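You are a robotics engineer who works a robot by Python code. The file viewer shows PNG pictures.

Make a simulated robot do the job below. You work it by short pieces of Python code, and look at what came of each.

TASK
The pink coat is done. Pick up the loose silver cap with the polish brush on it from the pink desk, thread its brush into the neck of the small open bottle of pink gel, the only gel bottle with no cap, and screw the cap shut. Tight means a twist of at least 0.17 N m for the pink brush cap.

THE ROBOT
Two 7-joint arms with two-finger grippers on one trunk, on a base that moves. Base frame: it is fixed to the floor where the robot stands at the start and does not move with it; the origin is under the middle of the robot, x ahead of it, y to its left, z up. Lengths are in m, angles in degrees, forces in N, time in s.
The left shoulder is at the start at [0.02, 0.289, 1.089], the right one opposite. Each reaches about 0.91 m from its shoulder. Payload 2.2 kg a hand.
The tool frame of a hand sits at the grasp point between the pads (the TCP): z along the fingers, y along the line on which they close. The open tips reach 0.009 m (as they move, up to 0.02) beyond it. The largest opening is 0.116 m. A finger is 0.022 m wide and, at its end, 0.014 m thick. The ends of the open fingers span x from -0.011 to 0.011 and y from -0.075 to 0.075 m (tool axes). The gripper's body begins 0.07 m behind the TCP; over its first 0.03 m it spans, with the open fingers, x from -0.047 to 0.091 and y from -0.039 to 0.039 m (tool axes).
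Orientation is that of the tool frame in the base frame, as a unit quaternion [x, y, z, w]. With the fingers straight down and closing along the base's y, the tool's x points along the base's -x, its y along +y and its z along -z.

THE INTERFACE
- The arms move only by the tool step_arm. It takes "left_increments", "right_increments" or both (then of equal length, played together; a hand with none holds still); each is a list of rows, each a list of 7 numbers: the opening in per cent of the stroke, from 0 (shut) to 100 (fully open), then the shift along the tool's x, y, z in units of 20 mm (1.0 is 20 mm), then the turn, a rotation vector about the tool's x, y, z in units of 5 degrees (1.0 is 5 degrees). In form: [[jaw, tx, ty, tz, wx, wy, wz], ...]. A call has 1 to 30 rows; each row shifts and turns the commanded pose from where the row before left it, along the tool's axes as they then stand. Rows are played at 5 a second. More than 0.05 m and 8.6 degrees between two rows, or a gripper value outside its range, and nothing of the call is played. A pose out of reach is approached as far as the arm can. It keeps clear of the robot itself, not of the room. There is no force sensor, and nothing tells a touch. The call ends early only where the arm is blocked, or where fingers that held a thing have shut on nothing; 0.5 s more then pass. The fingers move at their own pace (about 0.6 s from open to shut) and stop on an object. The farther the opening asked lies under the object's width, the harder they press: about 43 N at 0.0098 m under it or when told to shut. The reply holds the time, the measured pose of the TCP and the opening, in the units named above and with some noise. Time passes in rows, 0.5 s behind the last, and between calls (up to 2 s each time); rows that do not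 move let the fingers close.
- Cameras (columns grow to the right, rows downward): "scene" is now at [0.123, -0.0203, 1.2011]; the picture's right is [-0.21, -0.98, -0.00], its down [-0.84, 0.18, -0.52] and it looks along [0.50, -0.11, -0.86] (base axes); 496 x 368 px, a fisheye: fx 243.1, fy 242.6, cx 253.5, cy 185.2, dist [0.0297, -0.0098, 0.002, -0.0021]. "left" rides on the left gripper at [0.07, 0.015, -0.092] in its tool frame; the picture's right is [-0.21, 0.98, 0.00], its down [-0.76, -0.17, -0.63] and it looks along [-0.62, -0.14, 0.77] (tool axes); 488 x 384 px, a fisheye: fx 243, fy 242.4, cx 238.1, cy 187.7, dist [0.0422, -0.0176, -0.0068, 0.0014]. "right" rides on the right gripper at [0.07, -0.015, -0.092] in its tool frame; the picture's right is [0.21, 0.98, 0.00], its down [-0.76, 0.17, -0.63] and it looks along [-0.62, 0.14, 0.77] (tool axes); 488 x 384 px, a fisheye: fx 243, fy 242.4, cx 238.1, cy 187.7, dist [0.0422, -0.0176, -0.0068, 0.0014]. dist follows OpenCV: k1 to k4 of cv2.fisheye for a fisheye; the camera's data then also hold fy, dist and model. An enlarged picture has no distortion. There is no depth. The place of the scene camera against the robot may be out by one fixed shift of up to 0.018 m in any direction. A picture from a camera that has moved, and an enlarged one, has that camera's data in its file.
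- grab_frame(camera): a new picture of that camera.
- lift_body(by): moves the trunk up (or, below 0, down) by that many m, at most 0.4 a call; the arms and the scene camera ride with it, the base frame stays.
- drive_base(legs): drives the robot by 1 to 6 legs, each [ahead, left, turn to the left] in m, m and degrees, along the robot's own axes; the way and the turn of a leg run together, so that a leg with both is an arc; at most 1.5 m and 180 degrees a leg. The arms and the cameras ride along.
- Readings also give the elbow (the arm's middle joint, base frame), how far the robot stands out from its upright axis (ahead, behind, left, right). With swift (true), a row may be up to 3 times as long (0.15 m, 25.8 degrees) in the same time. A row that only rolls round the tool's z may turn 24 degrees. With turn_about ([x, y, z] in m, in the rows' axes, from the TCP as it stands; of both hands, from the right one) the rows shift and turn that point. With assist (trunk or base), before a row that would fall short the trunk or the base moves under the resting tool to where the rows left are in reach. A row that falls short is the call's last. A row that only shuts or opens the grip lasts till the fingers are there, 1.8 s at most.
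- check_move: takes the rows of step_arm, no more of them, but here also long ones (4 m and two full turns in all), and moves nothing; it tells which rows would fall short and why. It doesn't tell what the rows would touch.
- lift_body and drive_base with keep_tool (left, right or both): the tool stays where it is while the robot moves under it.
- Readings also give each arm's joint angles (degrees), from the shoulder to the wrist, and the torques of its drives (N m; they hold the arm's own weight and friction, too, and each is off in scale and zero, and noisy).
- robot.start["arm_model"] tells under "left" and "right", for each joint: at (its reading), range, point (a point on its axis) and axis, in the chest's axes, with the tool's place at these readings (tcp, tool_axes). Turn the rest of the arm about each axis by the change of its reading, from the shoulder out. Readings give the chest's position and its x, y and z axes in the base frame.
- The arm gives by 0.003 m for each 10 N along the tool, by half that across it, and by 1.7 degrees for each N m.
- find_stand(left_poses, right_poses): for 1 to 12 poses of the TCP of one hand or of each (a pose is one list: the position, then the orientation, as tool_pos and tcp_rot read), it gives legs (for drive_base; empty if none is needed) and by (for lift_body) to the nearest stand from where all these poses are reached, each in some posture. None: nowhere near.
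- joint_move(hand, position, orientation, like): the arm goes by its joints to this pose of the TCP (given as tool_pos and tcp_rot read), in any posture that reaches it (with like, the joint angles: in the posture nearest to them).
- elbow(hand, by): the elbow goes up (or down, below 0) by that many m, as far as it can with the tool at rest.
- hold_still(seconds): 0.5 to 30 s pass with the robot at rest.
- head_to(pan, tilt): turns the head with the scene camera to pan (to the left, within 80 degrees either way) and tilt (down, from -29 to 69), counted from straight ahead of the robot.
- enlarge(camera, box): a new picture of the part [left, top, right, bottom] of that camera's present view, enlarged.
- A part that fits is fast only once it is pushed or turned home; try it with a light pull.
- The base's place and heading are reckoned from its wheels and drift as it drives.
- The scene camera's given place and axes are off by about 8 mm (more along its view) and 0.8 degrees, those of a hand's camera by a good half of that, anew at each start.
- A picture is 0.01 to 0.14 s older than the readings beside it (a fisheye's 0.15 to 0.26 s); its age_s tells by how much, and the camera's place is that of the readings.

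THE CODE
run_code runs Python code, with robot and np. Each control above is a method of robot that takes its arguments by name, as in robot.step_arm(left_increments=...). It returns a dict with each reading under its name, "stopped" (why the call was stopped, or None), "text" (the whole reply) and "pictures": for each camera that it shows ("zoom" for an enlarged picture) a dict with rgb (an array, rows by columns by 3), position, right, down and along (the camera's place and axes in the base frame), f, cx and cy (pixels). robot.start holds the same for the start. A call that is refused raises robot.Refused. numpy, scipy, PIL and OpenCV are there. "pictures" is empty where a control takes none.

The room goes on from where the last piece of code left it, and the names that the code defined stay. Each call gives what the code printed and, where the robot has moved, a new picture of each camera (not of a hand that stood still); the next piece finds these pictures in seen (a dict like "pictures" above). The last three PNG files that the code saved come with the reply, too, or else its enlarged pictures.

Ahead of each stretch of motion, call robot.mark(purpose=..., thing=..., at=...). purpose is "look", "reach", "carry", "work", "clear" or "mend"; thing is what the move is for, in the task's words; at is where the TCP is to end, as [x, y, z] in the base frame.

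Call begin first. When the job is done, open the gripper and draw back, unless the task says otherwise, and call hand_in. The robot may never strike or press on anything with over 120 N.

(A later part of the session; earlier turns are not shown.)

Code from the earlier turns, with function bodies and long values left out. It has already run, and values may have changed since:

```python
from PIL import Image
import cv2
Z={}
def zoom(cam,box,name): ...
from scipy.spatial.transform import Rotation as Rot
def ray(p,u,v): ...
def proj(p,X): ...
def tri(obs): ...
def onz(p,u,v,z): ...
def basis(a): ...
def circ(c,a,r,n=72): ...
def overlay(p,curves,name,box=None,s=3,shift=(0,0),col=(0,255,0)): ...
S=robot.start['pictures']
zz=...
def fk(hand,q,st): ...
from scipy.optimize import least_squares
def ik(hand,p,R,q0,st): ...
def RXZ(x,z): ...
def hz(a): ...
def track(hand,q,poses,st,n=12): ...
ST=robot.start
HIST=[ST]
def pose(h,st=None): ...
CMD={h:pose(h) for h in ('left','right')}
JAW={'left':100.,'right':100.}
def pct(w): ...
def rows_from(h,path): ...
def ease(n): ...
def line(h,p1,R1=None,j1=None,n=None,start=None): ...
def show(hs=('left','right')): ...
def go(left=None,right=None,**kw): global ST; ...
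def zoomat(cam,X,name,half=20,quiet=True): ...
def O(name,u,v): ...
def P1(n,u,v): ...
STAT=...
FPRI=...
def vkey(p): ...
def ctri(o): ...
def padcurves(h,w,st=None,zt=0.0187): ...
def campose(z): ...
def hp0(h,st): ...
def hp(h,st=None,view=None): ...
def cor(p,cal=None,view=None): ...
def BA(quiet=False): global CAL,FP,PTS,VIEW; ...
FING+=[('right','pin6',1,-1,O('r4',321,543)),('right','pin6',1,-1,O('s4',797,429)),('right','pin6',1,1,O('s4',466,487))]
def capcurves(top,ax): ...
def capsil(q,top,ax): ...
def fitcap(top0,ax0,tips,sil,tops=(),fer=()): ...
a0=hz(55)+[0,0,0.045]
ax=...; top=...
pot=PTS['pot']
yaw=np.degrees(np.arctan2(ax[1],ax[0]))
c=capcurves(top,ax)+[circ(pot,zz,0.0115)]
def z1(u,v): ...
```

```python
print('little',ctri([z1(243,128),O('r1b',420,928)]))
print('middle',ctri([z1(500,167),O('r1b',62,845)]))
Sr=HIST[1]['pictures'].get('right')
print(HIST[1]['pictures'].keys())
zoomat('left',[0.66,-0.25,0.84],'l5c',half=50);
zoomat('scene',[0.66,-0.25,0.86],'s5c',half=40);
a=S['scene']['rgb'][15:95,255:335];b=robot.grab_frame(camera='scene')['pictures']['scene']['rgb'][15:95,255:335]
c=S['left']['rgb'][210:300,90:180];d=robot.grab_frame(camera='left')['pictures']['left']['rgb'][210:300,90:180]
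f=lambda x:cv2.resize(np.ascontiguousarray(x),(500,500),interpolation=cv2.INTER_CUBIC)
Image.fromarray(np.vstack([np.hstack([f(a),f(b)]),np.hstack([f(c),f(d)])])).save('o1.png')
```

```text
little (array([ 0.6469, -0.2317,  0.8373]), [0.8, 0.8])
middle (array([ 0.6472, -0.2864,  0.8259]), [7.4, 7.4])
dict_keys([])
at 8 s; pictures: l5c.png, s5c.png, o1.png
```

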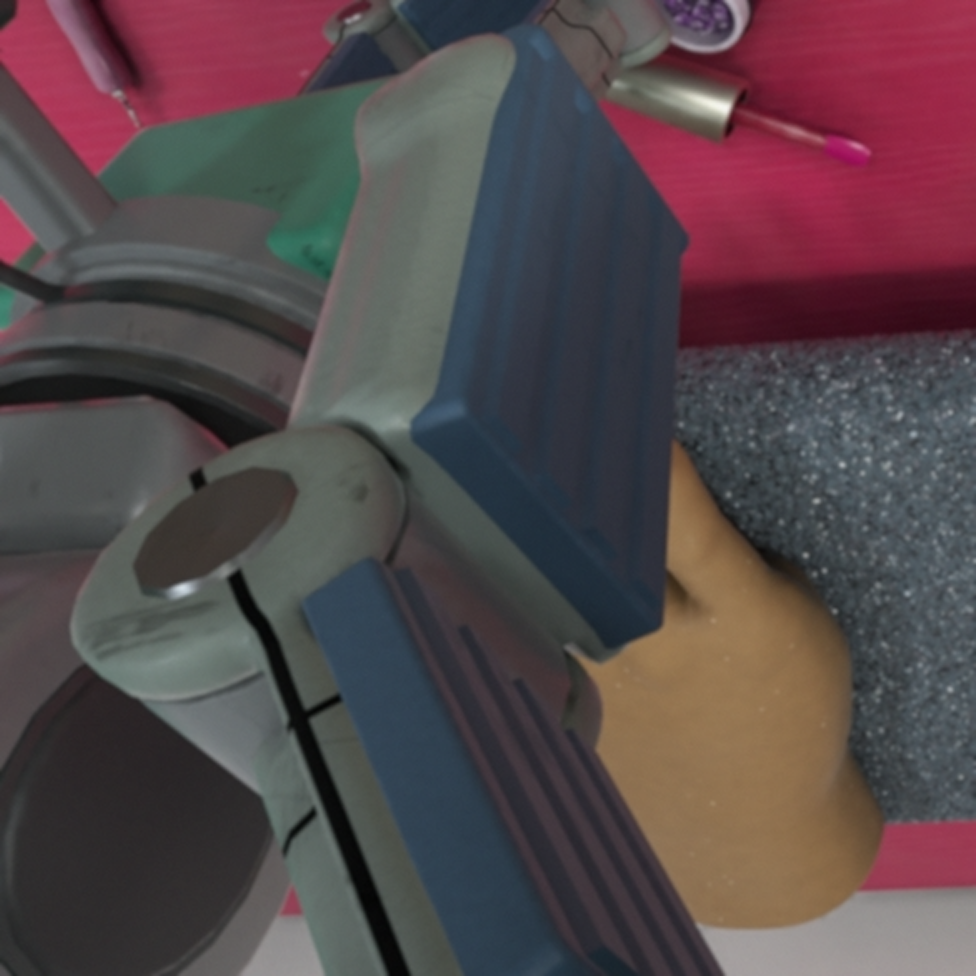

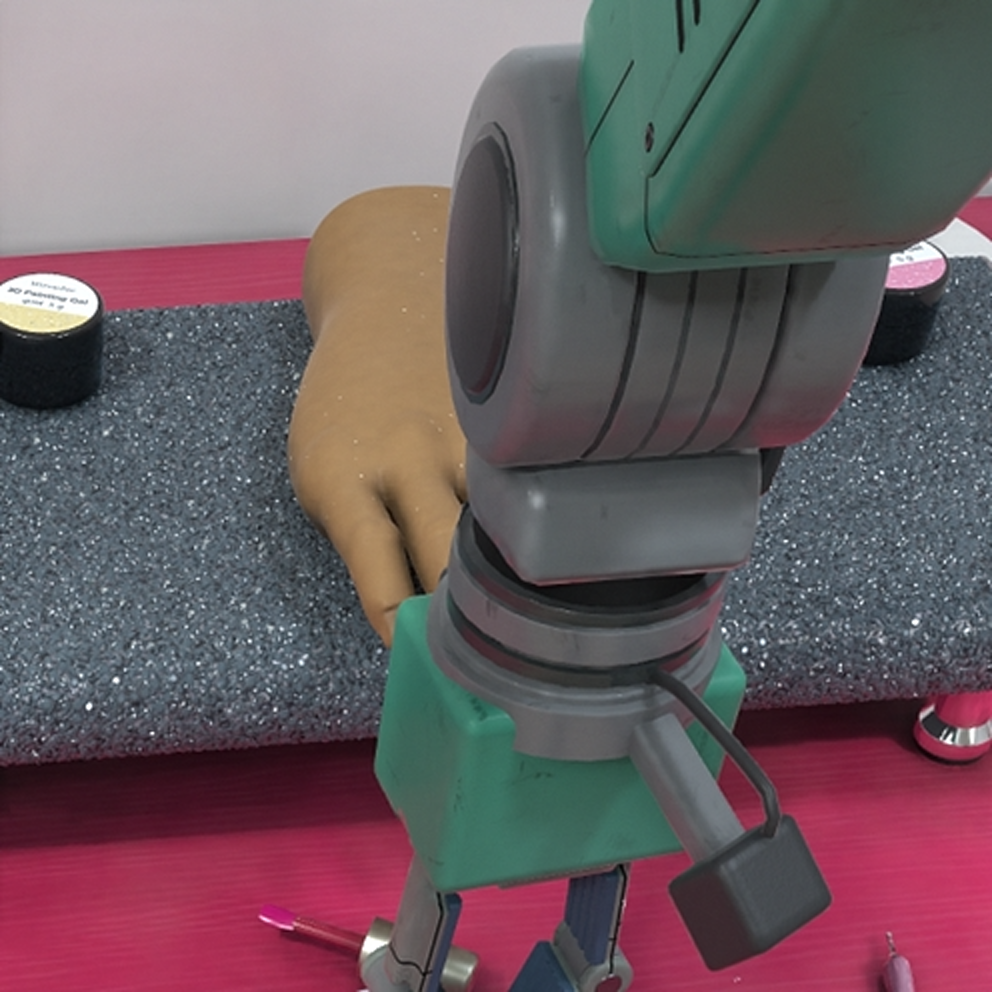

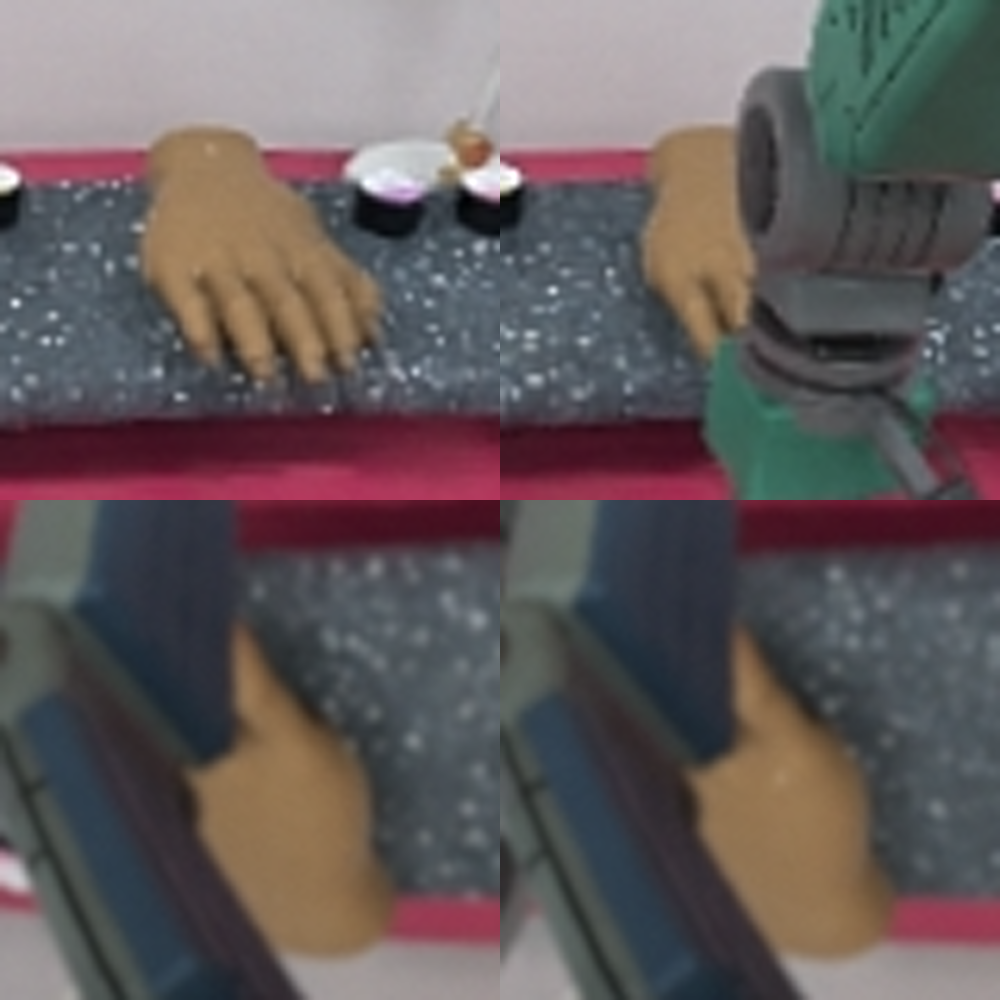

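```python
def boxpts(lo,hi,s=0.006):
    g=[np.linspace(a,b,max(2,int(np.ceil((b-a)/s))+1)) for a,b in zip(lo,hi)]
    P=np.array(np.meshgrid(*g,indexing='ij')).reshape(3,-1).T
    return P[np.any(np.isclose(P,lo)|np.isclose(P,hi),axis=1)]
def grip_pts(w,h):
    F=[];yk=0.0267+0.295*w;zk=-0.0225-0.0145*(max(w-0.02,0)/0.094)**2
    yt=w/2+0.008*(max(w-0.07,0)/0.044);zt=zk+np.sqrt(0.0462**2-(yk-yt)**2)
    th=np.arctan2(yk-yt,zt-zk)-np.radians(13.3);up=np.array([np.sin(th),-np.cos(th)]);out=np.array([np.cos(th),np.sin(th)])
    for x in np.linspace(-0.011,0.011,5):
        for s in np.linspace(0,0.045,16):
            for t in np.linspace(0,0.0135,5):
                y,z=np.array([yt,zt])+up*s+out*t;F.append([x,y,min(z,0.02)])
        for s in np.linspace(0,1,10):
            for t in(-0.008,0.009): F.append([x*1.15,yk+(0.029-yk)*s+t,zk+(-0.072-zk)*s])
    F=np.array(F);F=np.vstack([F,F*[1,-1,1]]);s=1 if h=='left' else -1
    B=np.vstack([boxpts([-0.047,-0.039,-0.14],[0.03,0.039,-0.07]),boxpts([0.03,0.015*s-0.02,-0.125],[0.093,0.015*s+0.02,-0.078]),boxpts([-0.045,-0.045,-0.26],[0.045,0.045,-0.14],0.012)])
    return F,B
def dseg(P,a,b,r):
    a=np.array(a);d=np.array(b)-a;t=np.clip((P-a)@d/(d@d),0,1);return np.linalg.norm(P-a-np.outer(t,d),axis=1)-r
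def dcyl(P,a,b,r):
    a=np.array(a);d=np.array(b)-a;L=np.linalg.norm(d);d/=L;t=(P-a)@d;q=np.linalg.norm(P-a-np.outer(t,d),axis=1)-r;e=np.maximum(-t,t-L)
    return np.minimum(np.maximum(q,e),0)+np.hypot(np.maximum(q,0),np.maximum(e,0))
DZ=0.7488
def ddesk(P):
    a=P[:,2]-DZ;b=(0.4205+0.108*(P[:,1]+0.215))-P[:,0];return np.minimum(np.maximum(a,b),0)+np.hypot(np.maximum(a,0),np.maximum(b,0))
def dhand(P):
    o=[]
    for n in([0.625,-0.285,0.84],[0.620,-0.267,0.841],[0.6276,-0.25,0.839],[0.647,-0.232,0.837],[0.655,-0.32,0.835]):
        n=np.array(n);o+=[dseg(P,n+[0.003,0,0],n+[0.025,0,0.004],0.005),dseg(P,n+[0.025,0,0.004],n+[0.09,0,0.035],0.011)]
    return np.min(o,axis=0)
def drest(P):
    a=np.maximum(P[:,2]-0.835,0.79-P[:,2]);b=(0.672+0.108*(P[:,1]+0.29))-P[:,0];return np.minimum(np.maximum(a,b),0)+np.hypot(np.maximum(a,0),np.maximum(b,0))
OBS={'desk':ddesk,'hand':dhand,'rest':drest,'pot':lambda P:dcyl(P,PTS['pot'],PTS['pot']-zz*0.013,0.0124),
 'bottle':lambda P:np.minimum(dcyl(P,PTS['neck']-zz*0.011,PTS['neck']-zz*0.052,0.0138),dcyl(P,PTS['neck'],PTS['neck']-zz*0.012,0.0062)),
 'cap':lambda P:dcyl(P,top,top+ax*0.0338,0.0085),'stem':lambda P:dcyl(P,top+ax*0.0338,top+ax*0.068,0.0021)}
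def clear(h,path,every=False):
    best={}
    for i,(p,R,j) in enumerate(path):
        F,B=grip_pts(j/100*0.116,h);P=np.vstack([F,B])@R.T+p
        d={k:round(float(f(P).min())*1000,1) for k,f in OBS.items()}
        if every: print(i,d)
        for k in d:
            if k not in best or d[k]<best[k][0]: best[k]=(d[k],i)
    print(best)
def bez(h,ctrl,R1,j1,n,rs=(0,1),js=(0,1)):
    from math import comb
    P=np.array([CMD[h][0]]+[np.array(c,float) for c in ctrl]);m=len(P)-1;R0=CMD[h][1];j0=JAW[h];rv=Rot.from_matrix(R0.T@R1).as_rotvec()
    g=lambda s,r:float(np.clip((s-r[0])/(r[1]-r[0]),0,1))
    return [(sum(comb(m,k)*s**k*(1-s)**(m-k)*P[k] for k in range(m+1)),R0@Rot.from_rotvec(rv*g(s,rs)).as_matrix(),j0+(j1-j0)*g(s,js)) for s in ease(n)]
ax=hz(yaw)+zz*0.047;ax/=np.linalg.norm(ax);top[2]=0.7562
print(CMD['right'][0],hp('right')[0])
CMD['right']=(np.array([0.5816,-0.2413,0.7694]),RXZ(-hz(1.6),[0,0,-1]))
al=np.radians(30);yv=hz(yaw)+zz*np.tan(np.radians(5));yv/=np.linalg.norm(yv)
lat=hz(yaw-90);dn=np.cross(yv,lat);dn*=-np.sign(dn[2]);zv=dn*np.cos(al)+lat*np.sin(al)
Re=np.array([np.cross(yv,zv),yv,zv]).T
pe=top+ax*0.0169-zv*0.0215
print(Re,pe)
clear('right',[(pe,Re,pct(0.044))]);clear('right',[(pe,Re,pct(0.033))])
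pre=pe-zv*0.016
path=bez('right',[CMD['right'][0]+[-0.012,0,0.035],pre-zv*0.025,pre],Re,pct(0.044),10,js=(0.2,1))
clear('right',path,True)
print(robot.check_move(right_increments=rows_from('right',path))['text'])
```

```text
[ 0.5809 -0.2395  0.77  ] [ 0.5818 -0.2415  0.7688]
[[-0.6904  0.5621  0.4554]
 [ 0.5246  0.8225 -0.2198]
 [-0.4981  0.0872 -0.8627]] [ 0.6173 -0.2344  0.7755]
{'desk': (0.9, 0), 'hand': (19.4, 0), 'rest': (33.4, 0), 'pot': (12.0, 0), 'bottle': (43.3, 0), 'cap': (4.9, 0), 'stem': (0.5, 0)}
{'desk': (1.4, 0), 'hand': (19.4, 0), 'rest': (35.7, 0), 'pot': (8.4, 0), 'bottle': (43.3, 0), 'cap': (-0.6, 0), 'stem': (0.3, 0)}
0 {'desk': 3.5, 'hand': -3.2, 'rest': 47.1, 'pot': 0.5, 'bottle': 64.6, 'cap': 18.6, 'stem': 43.2}
1 {'desk': 9.9, 'hand': 6.5, 'rest': 55.1, 'pot': 1.2, 'bottle': 63.3, 'cap': 20.4, 'stem': 43.1}
2 {'desk': 18.4, 'hand': 19.4, 'rest': 66.0, 'pot': 7.9, 'bottle': 62.3, 'cap': 23.3, 'stem': 42.3}
3 {'desk': 25.5, 'hand': 30.8, 'rest': 70.9, 'pot': 14.7, 'bottle': 61.2, 'cap': 26.0, 'stem': 40.2}
4 {'desk': 29.5, 'hand': 35.6, 'rest': 71.2, 'pot': 17.2, 'bottle': 57.3, 'cap': 26.9, 'stem': 37.2}
5 {'desk': 29.9, 'hand': 34.2, 'rest': 61.0, 'pot': 17.7, 'bottle': 50.5, 'cap': 25.7, 'stem': 33.6}
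6 {'desk': 26.8, 'hand': 33.8, 'rest': 50.3, 'pot': 15.9, 'bottle': 45.0, 'cap': 22.2, 'stem': 29.2}
7 {'desk': 21.5, 'hand': 34.9, 'rest': 41.6, 'pot': 12.6, 'bottle': 44.1, 'cap': 16.6, 'stem': 23.5}
8 {'desk': 16.9, 'hand': 35.1, 'rest': 36.8, 'pot': 11.0, 'bottle': 43.1, 'cap': 12.3, 'stem': 18.7}
9 {'desk': 14.7, 'hand': 34.7, 'rest': 35.2, 'pot': 11.1, 'bottle': 43.2, 'cap': 10.7, 'stem': 16.4}
{'desk': (3.5, 0), 'hand': (-3.2, 0), 'rest': (35.2, 9), 'pot': (0.5, 0), 'bottle': (43.1, 8), 'cap': (10.7, 9), 'stem': (16.4, 9)}
every row is in reach
at 8 s; pictures: scene
```

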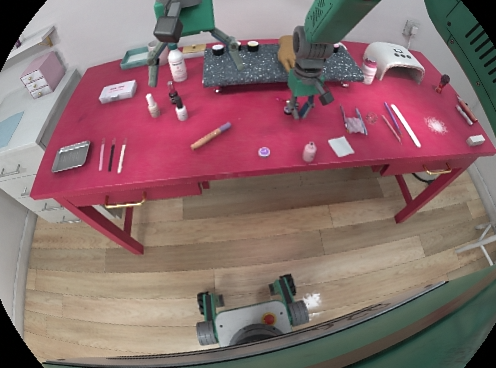

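```python
path=bez('right',[CMD['right'][0]+[-0.016,-0.003,0.035],pre-zv*0.025,pre],Re,pct(0.044),10,js=(0.25,1))
robot.mark(purpose='mend',thing='silver cap with the polish brush',at=list(map(float,pe)))
r=go(right=path)
c0=top+ax*0.025+zz*0.005
zoomat('scene',c0,'s6',half=20);zoomat('left',c0,'l6',half=22);zoomat('right',top+ax*0.015,'r6',half=100);
```

```text
t 12.9 stopped None chest [0.0047, -0.0011, 1.0872]
right [ 0.6099 -0.2316  0.7894] err mm [-0.0746 -0.6901  0.0542] deg [0.2508 0.0988 0.145 ] w 0.0429 
  q [123.0, -8.5, 7.9, 96.1, -87.6, -19.6, 129.5] 
  tau [22.99, 1.34, 0.54, -4.78, -0.28, -0.29, 0.01]
at 13 s; pictures: scene, right, s6.png, l6.png, r6.png
```

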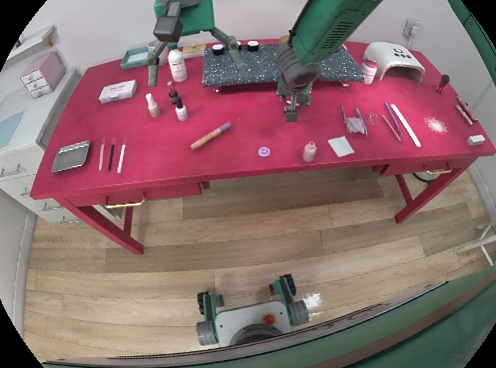

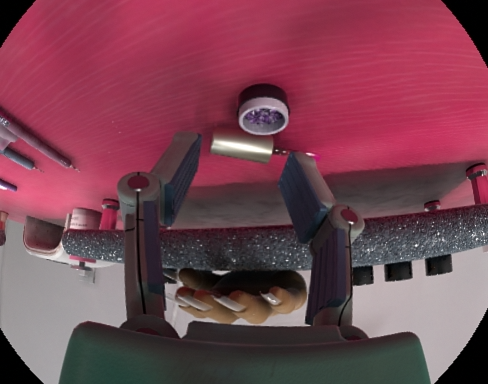

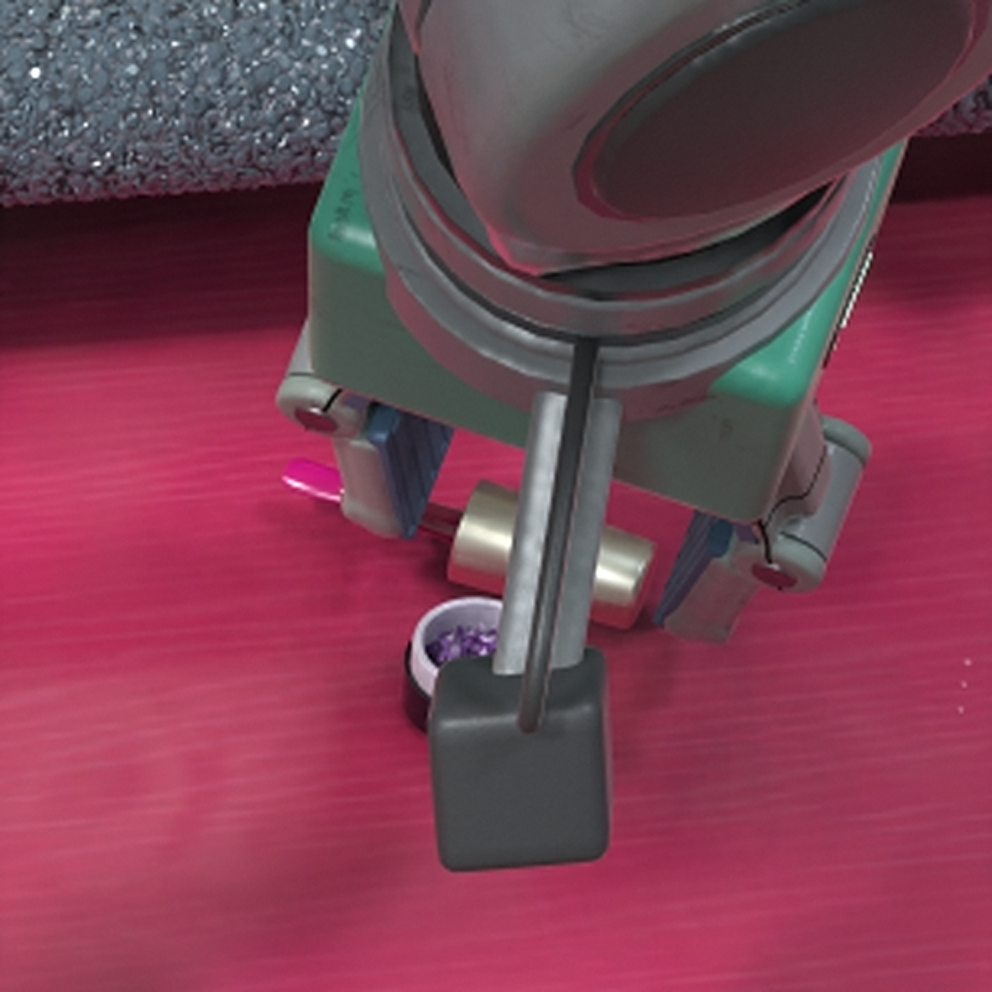

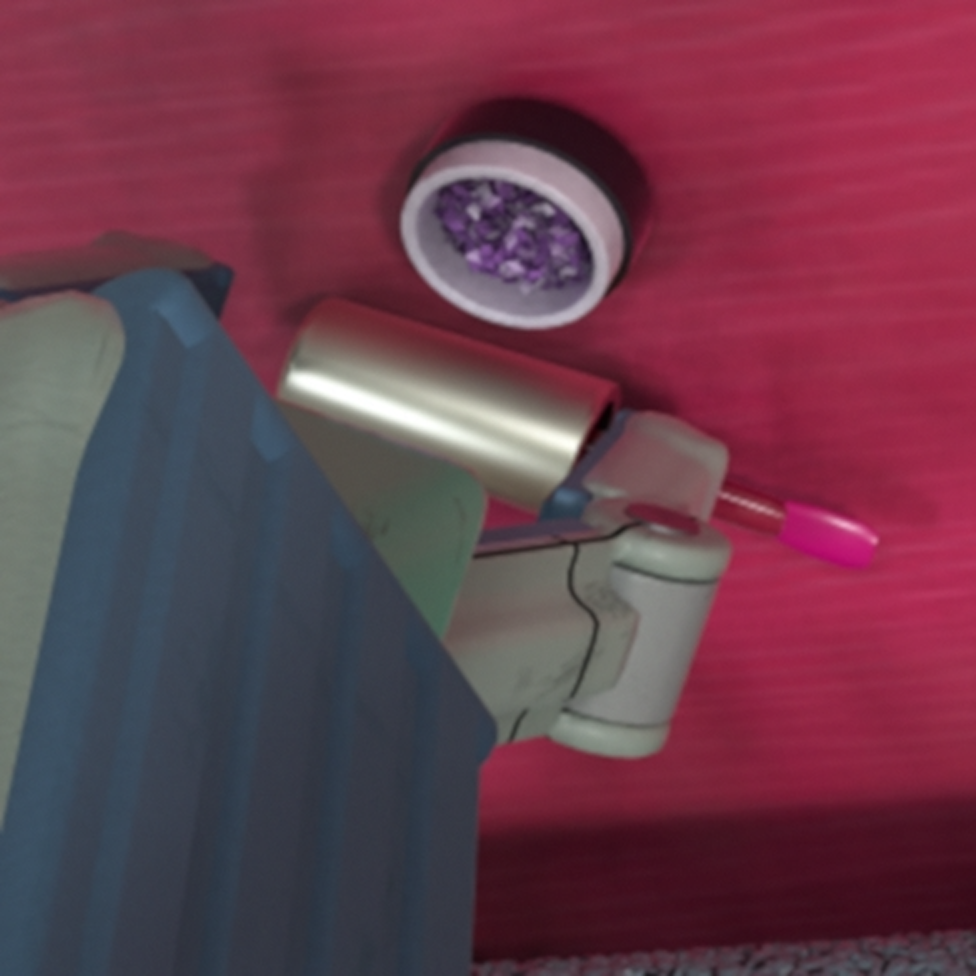

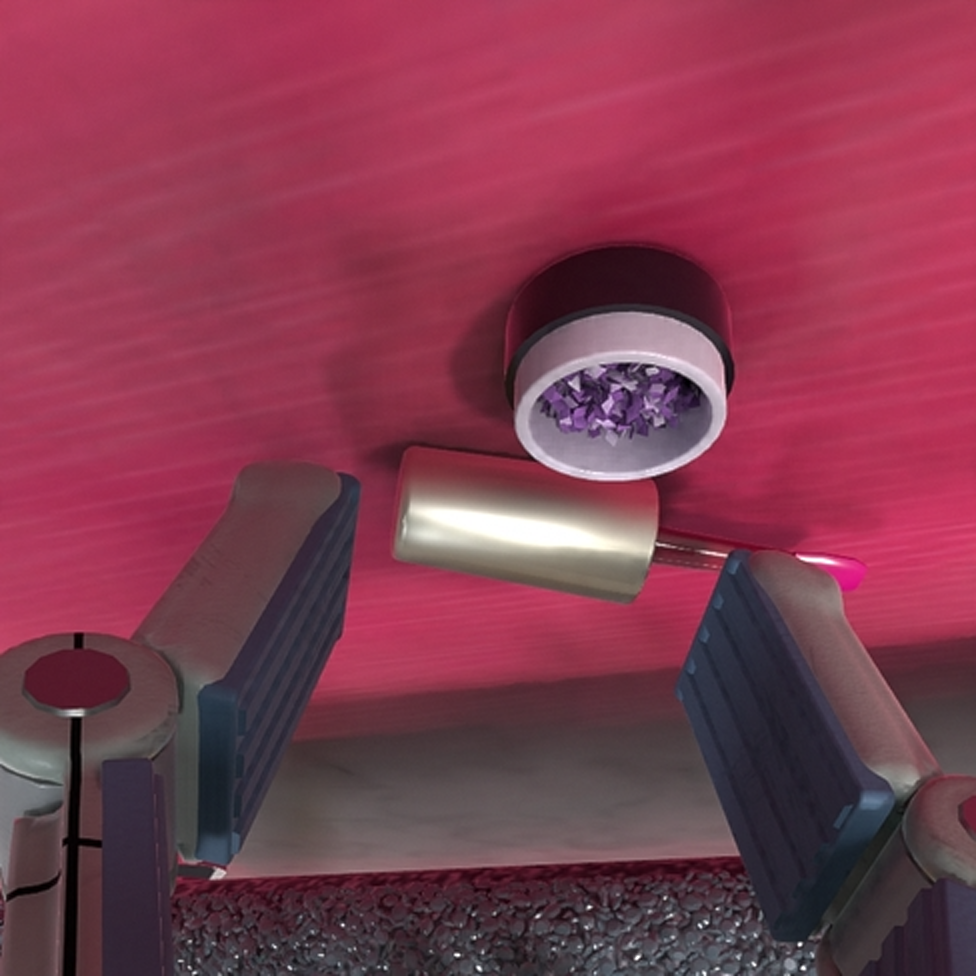

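```python
STAT['pot']+=[O('r6',620,414),O('l6',512,247)];STAT['d1']+=[O('s6',961,710)];STAT['d3']+=[O('s6',968,662)]
STAT['tipB']=[O('r6',864,576),O('l6',875,552),O('s6',285,471),O('s5',281,435),O('l5',842,638),O('r5',888,863)]
FING+=[('right','pin43',1,-1,O('r6',76,679)),('right','pin43',1,-1,O('s6',774,575)),('right','pin43',1,1,O('s6',315,419)),('right','pin43',1,1,O('l6',664,518)),
('right','tip43',1,-1,O('r6',358,482)),('right','tip43',1,1,O('r6',730,555)),('right','tip43',-1,1,O('r6',677,694)),('right','tip43',1,-1,O('l6',233,272)),('right','tip43',1,-1,O('s6',655,623)),('right','tip43',1,1,O('s6',412,536))]
FPRI['pin43']=([0.0122,0.039,-0.0226],[0.0004,0.02,0.002]);FPRI['tip43']=([0.0107,0.022,0.0187],[0.0004,0.001,0.001])
BA(True)
top,ax=fitcap(top,ax,[O('s6',285,471),O('l6',875,552),O('r6',864,576)],
 [O('r6',430,449),O('r6',520,460),O('r6',420,564),O('r6',610,600),O('r6',397,490),O('r6',656,540),O('l6',350,301),O('l6',600,376),O('l6',291,350),O('l6',520,501),O('s6',495,484),O('s6',645,538),O('s6',460,585),O('s6',615,627),O('s6',460,520),O('s6',650,580)])
p,R=hp('right');print(p,top,ax)
print('top',R.T@(top-p),'rim',R.T@(top+ax*0.0338-p),'ax',R.T@ax,FP['tip43'],PTS['d1'])
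overlay(cor(Z['r6']),capcurves(top,ax),'o1',[150,150,450,400],s=3);
```

```text
captop ('scene', 3.9) [ 0.4306 -0.4907]
('top', 1, -1) ('scene', 3.9) [-0.6678  0.3819]
('tip114', 1, -1) ('left', 5.2) [-0.9138 -1.0162]
('tip114', 1, -1) ('scene', 5.2) [-0.8286  0.0356]
cost 102.13372360722234 247
scene [ -9.3674 -14.2022  -4.4142] [-0.9643  0.1839  0.4434] sd [0.8277 1.0563 1.0425]
left [ 2.5792 -0.7963  2.7583] [-0.0608 -0.4317 -0.5588] sd [0.2626 0.3658 0.4413]
right [-2.0641 -1.3149  8.0189] [ 0.0682 -0.3875  0.3333] sd [0.1991 0.3059 0.3432]
res mm [ 0.22  0.23 -0.41 -0.48 -0.25  0.02  0.27  0.22  0.06  0.14 -0.57  0.29  0.23  0.08 -0.09  0.51  0.22 -0.02 -0.17 -0.09 -0.09 -0.29]
[ 0.6095 -0.2302  0.7896] [ 0.6152 -0.2524  0.7576] [0.5926 0.8046 0.0363]
top [ 0.0003 -0.018   0.035 ] rim [0.0001 0.0158 0.0372] ax [-0.0046  0.9979  0.0645] [0.0108 0.0223 0.0183] [ 0.5822 -0.3011  0.749 ]
at 13 s; pictures: o1.png
```

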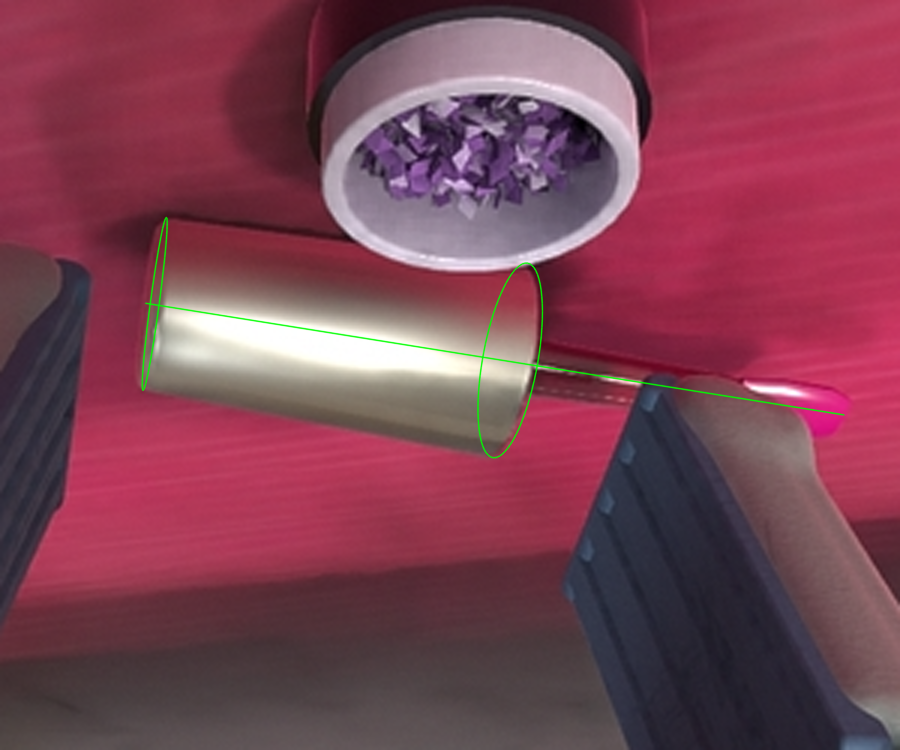

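```python
pe=CMD['right'][0]+R@np.array([0.0,-0.0011,0.0153])
path=line('right',pe,Re,pct(0.0395),n=4)+[(pe,Re,pct(0.035)),(pe,Re,pct(0.031))]
r=go(right=path)
c0=top+ax*0.025+zz*0.005
zoomat('scene',c0,'s7',half=20);zoomat('left',c0,'l7',half=22);zoomat('right',top+ax*0.02,'r7',half=70);
```

```text
t 15.1 stopped None chest [0.0044, -0.001, 1.0872]
right [ 0.6146 -0.2345  0.7758] err mm [-1.7195  0.6211 -0.2301] deg [0.2508 0.0988 0.145 ] w 0.0335 
  q [120.7, -8.7, 6.8, 94.2, -88.5, -18.7, 130.4] 
  tau [22.87, 1.8, 0.42, -4.71, -0.16, -0.32, -0.07]
at 15 s; pictures: scene, right, s7.png, l7.png, r7.png
```

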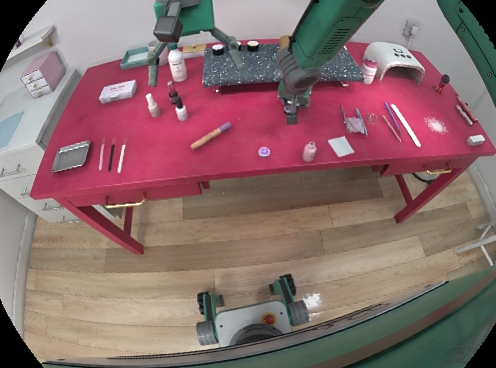

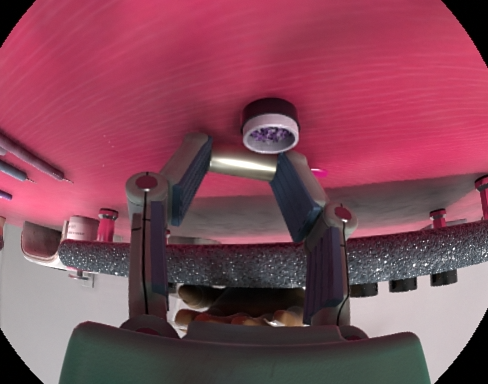

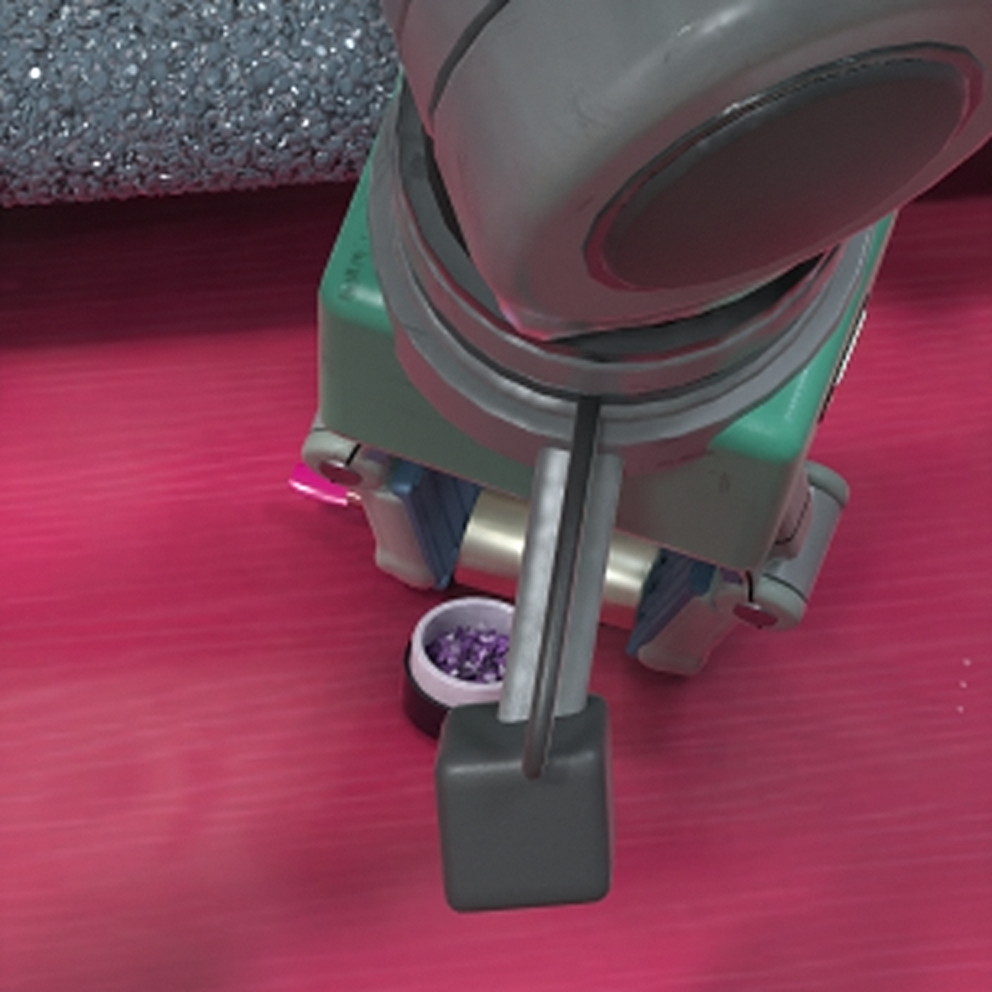

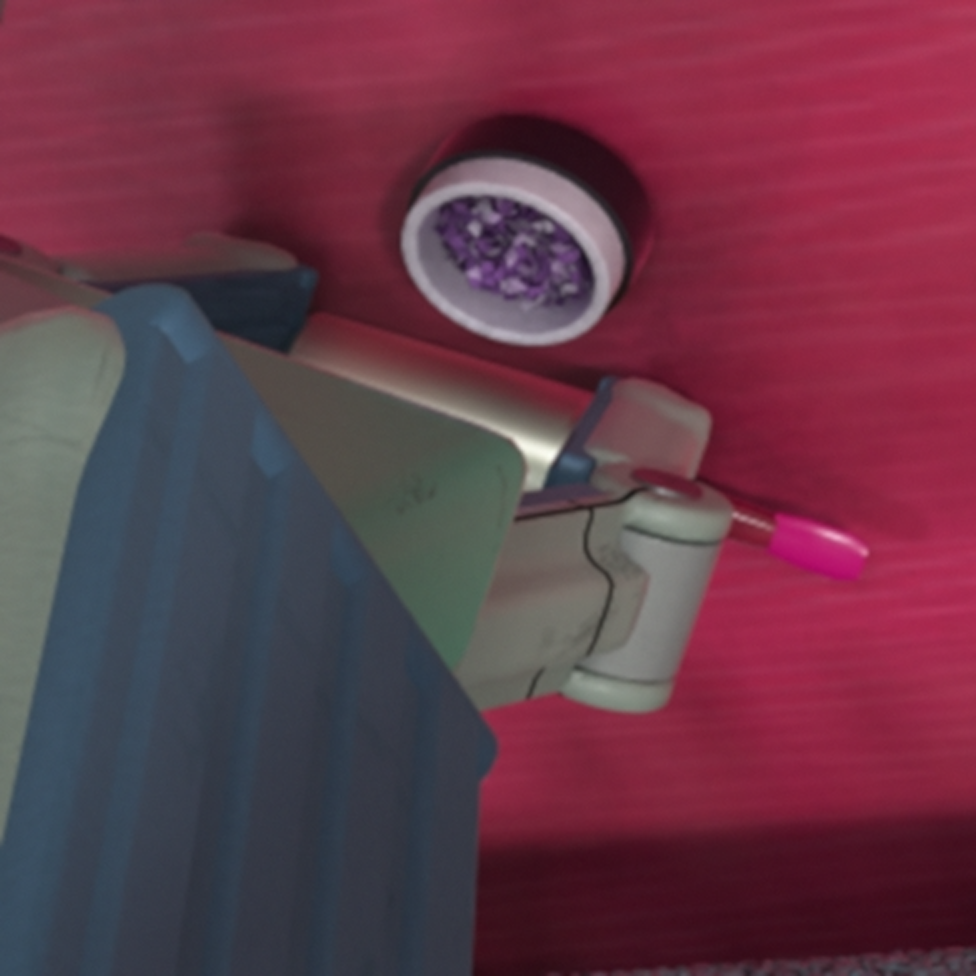

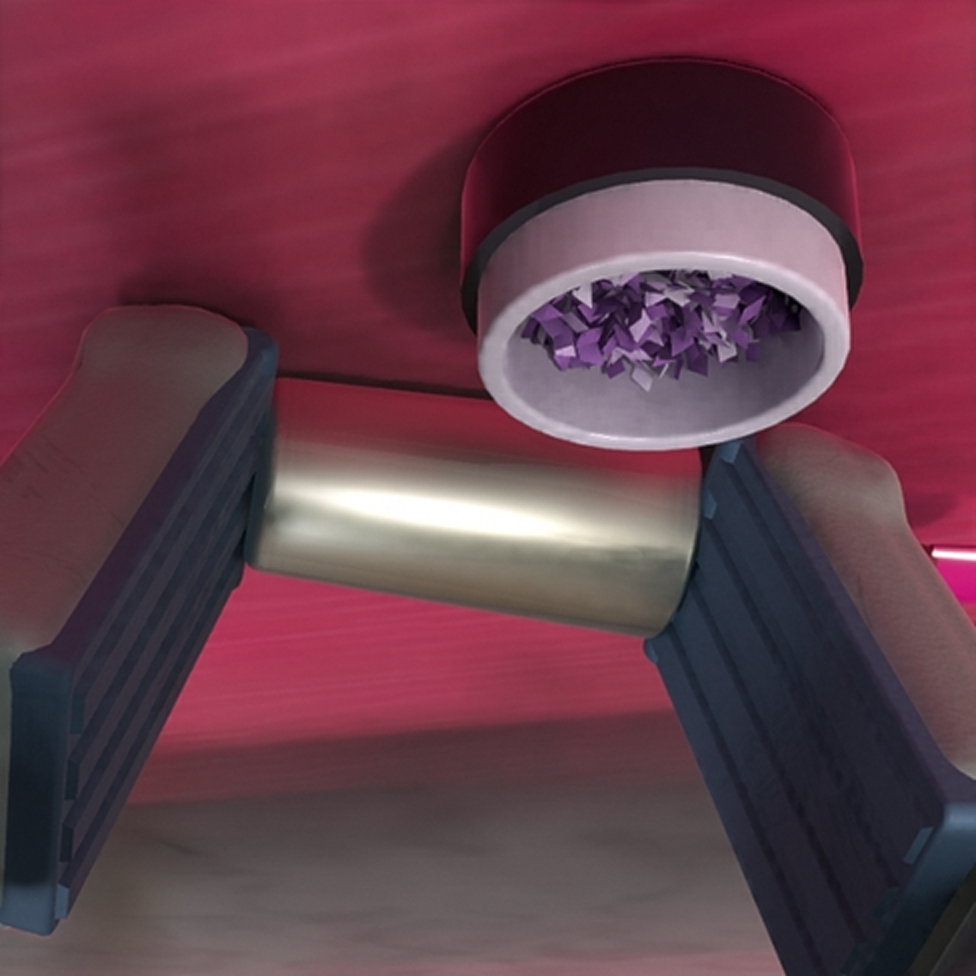

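```python
ct=np.array([0,0,0.021]);c0=CMD['right'][0]+Re@ct;print(c0)
c1=np.array([0.535,-0.288,c0[2]+0.0003])
from math import comb
def bz(P,s):
    m=len(P)-1;return sum(comb(m,k)*s**k*(1-s)**(m-k)*np.array(P[k],float) for k in range(m+1))
def sm(s,a,b):
    x=float(np.clip((s-a)/(b-a),0,1));return x*x*(3-2*x)
ctrl=[c0,c0-hz(55)*0.015+lat*0.006+zz*0.008,c0-hz(55)*0.06+lat*0.006+zz*0.003,c1+[0.01,0,0.008],c1]
path=[]
for s in ease(14):
    Rr=Rot.from_rotvec(zz*np.radians(-45)*sm(s,0.25,1)).as_matrix()@Re@Rot.from_rotvec(np.array([0,1.,0])*np.radians(30)*sm(s,0.25,1)).as_matrix()
    path.append((bz(ctrl,s)-Rr@ct,Rr,JAW['right']))
print(path[-1])
clear('right',path,True)
print(np.array(rows_from('right',path)).round(2))
print(onz(cor(Z['s1d']),738/2,797/2,DZ),onz(cor(Z['s1d']),454/2,883/2,DZ),onz(cor(Z['s1d']),800/2,720/2,DZ))
```

```text
[ 0.6259 -0.2397  0.7579]
(array([ 0.5332, -0.2883,  0.7791]), array([[-0.1848,  0.979 ,  0.0857],
       [ 0.9828,  0.1841,  0.0161],
       [ 0.    ,  0.0872, -0.9962]]), 26.72413793103448)
0 {'desk': 2.5, 'hand': 20.1, 'rest': 36.7, 'pot': 7.0, 'bottle': 42.0, 'cap': -2.9, 'stem': 0.1}
1 {'desk': 3.6, 'hand': 20.6, 'rest': 36.9, 'pot': 6.9, 'bottle': 40.7, 'cap': -4.3, 'stem': 1.5}
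2 {'desk': 4.9, 'hand': 21.4, 'rest': 38.1, 'pot': 7.0, 'bottle': 37.9, 'cap': -4.9, 'stem': 1.7}
3 {'desk': 6.0, 'hand': 22.9, 'rest': 41.5, 'pot': 7.8, 'bottle': 33.0, 'cap': -4.3, 'stem': 7.2}
4 {'desk': 6.8, 'hand': 24.9, 'rest': 47.4, 'pot': 7.9, 'bottle': 27.7, 'cap': -2.7, 'stem': 18.3}
5 {'desk': 7.7, 'hand': 24.2, 'rest': 54.2, 'pot': 12.1, 'bottle': 26.7, 'cap': -0.6, 'stem': 29.9}
6 {'desk': 8.6, 'hand': 21.9, 'rest': 62.0, 'pot': 19.4, 'bottle': 30.1, 'cap': 7.4, 'stem': 41.4}
7 {'desk': 9.6, 'hand': 20.5, 'rest': 66.8, 'pot': 28.0, 'bottle': 38.1, 'cap': 18.6, 'stem': 52.4}
8 {'desk': 10.4, 'hand': 24.1, 'rest': 72.6, 'pot': 36.9, 'bottle': 48.5, 'cap': 29.2, 'stem': 62.9}
9 {'desk': 10.8, 'hand': 34.6, 'rest': 80.0, 'pot': 45.1, 'bottle': 57.1, 'cap': 39.1, 'stem': 72.7}
10 {'desk': 10.4, 'hand': 43.2, 'rest': 86.9, 'pot': 51.1, 'bottle': 61.4, 'cap': 46.3, 'stem': 79.9}
11 {'desk': 9.4, 'hand': 48.1, 'rest': 91.3, 'pot': 54.3, 'bottle': 61.9, 'cap': 50.4, 'stem': 83.9}
12 {'desk': 8.4, 'hand': 50.4, 'rest': 93.5, 'pot': 55.7, 'bottle': 60.9, 'cap': 52.2, 'stem': 85.7}
13 {'desk': 7.9, 'hand': 51.2, 'rest': 94.2, 'pot': 56.1, 'bottle': 60.3, 'cap': 52.8, 'stem': 86.2}
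{'desk': (2.5, 0), 'hand': (20.1, 0), 'rest': (36.7, 0), 'pot': (6.9, 1), 'bottle': (26.7, 5), 'cap': (-4.9, 2), 'stem': (0.1, 0)}
[[26.72 -0.03 -0.05 -0.02  0.    0.    0.  ]
 [26.72 -0.07 -0.14 -0.04  0.    0.    0.  ]
 [26.72 -0.08 -0.27 -0.06  0.    0.    0.  ]
 [26.72 -0.05 -0.44 -0.08  0.    0.    0.  ]
 [26.72  0.03 -0.56 -0.12  0.07  0.08  0.11]
 [26.72  0.08 -0.56 -0.15  0.39  0.48  0.73]
 [26.72  0.12 -0.56 -0.16  0.57  0.8   1.25]
 [26.72  0.13 -0.56 -0.14  0.56  0.97  1.58]
 [26.72  0.12 -0.56 -0.1   0.41  1.01  1.69]
 [26.72  0.1  -0.54 -0.05  0.22  0.91  1.55]
 [26.72  0.07 -0.42  0.01  0.07  0.61  1.04]
 [26.72  0.04 -0.24  0.04  0.01  0.27  0.46]
 [26.72  0.02 -0.11  0.04  0.    0.08  0.13]
 [26.72  0.01 -0.04  0.02  0.    0.01  0.01]]
[ 0.4891 -0.3393  0.7488] [ 0.4823 -0.2867  0.7488] [ 0.5025 -0.3564  0.7488]
at 15 s; pictures: none, as the robot has not moved
```

```python
robot.mark(purpose='mend',thing='silver cap with the polish brush',at=list(map(float,path[-1][0])))
r=go(right=path)
cc=c1+hz(9)*0.015
zoomat('scene',cc,'s8',half=20);zoomat('left',cc,'l8',half=24);zoomat('right',c1,'r8',half=80);
```

```text
Traceback (most recent call last):
  File "code35", line 3, in <module>
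    r=go(right=path)
  File "code8", line 33, in go
    r=robot.step_arm(**{h+'_increments':rows_from(h,x) for h,x in P.items()},**kw)
Refused: row 8 steps farther than a row can; nothing moved
at 15 s; pictures: scene
```

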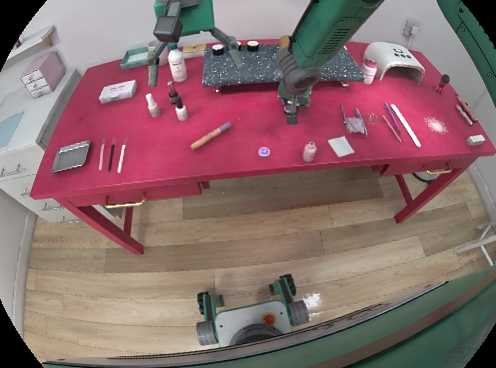

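```python
path=[]
for s in ease(18):
    Rr=Rot.from_rotvec(zz*np.radians(-45)*sm(s,0.22,1)).as_matrix()@Re@Rot.from_rotvec(np.array([0,1.,0])*np.radians(30)*sm(s,0.22,1)).as_matrix()
    path.append((bz(ctrl,s)-Rr@ct,Rr,JAW['right']))
clear('right',path)
r=go(right=path)
cc=c1+hz(9)*0.015
zoomat('scene',cc,'s8',half=20);zoomat('left',cc,'l8',half=24);zoomat('right',c1,'r8',half=80);
```

```text
{'desk': (2.3, 0), 'hand': (19.2, 9), 'rest': (36.7, 0), 'pot': (6.9, 1), 'bottle': (28.2, 6), 'cap': (-5.1, 3), 'stem': (-0.1, 0)}
t 18.9 stopped None chest [0.0057, -0.0021, 1.0888]
right [ 0.5341 -0.2875  0.7791] err mm [ 0.8987  0.8383 -0.0328] deg [ 0.196  -0.1905  0.155 ] w 0.0335 
  q [122.8, 19.3, 18.5, 99.6, -53.7, -30.4, 120.4] 
  tau [20.4, -2.83, 3.71, -2.22, 0.01, -0.39, -0.01]
at 19 s; pictures: scene, right, s8.png, l8.png, r8.png
```

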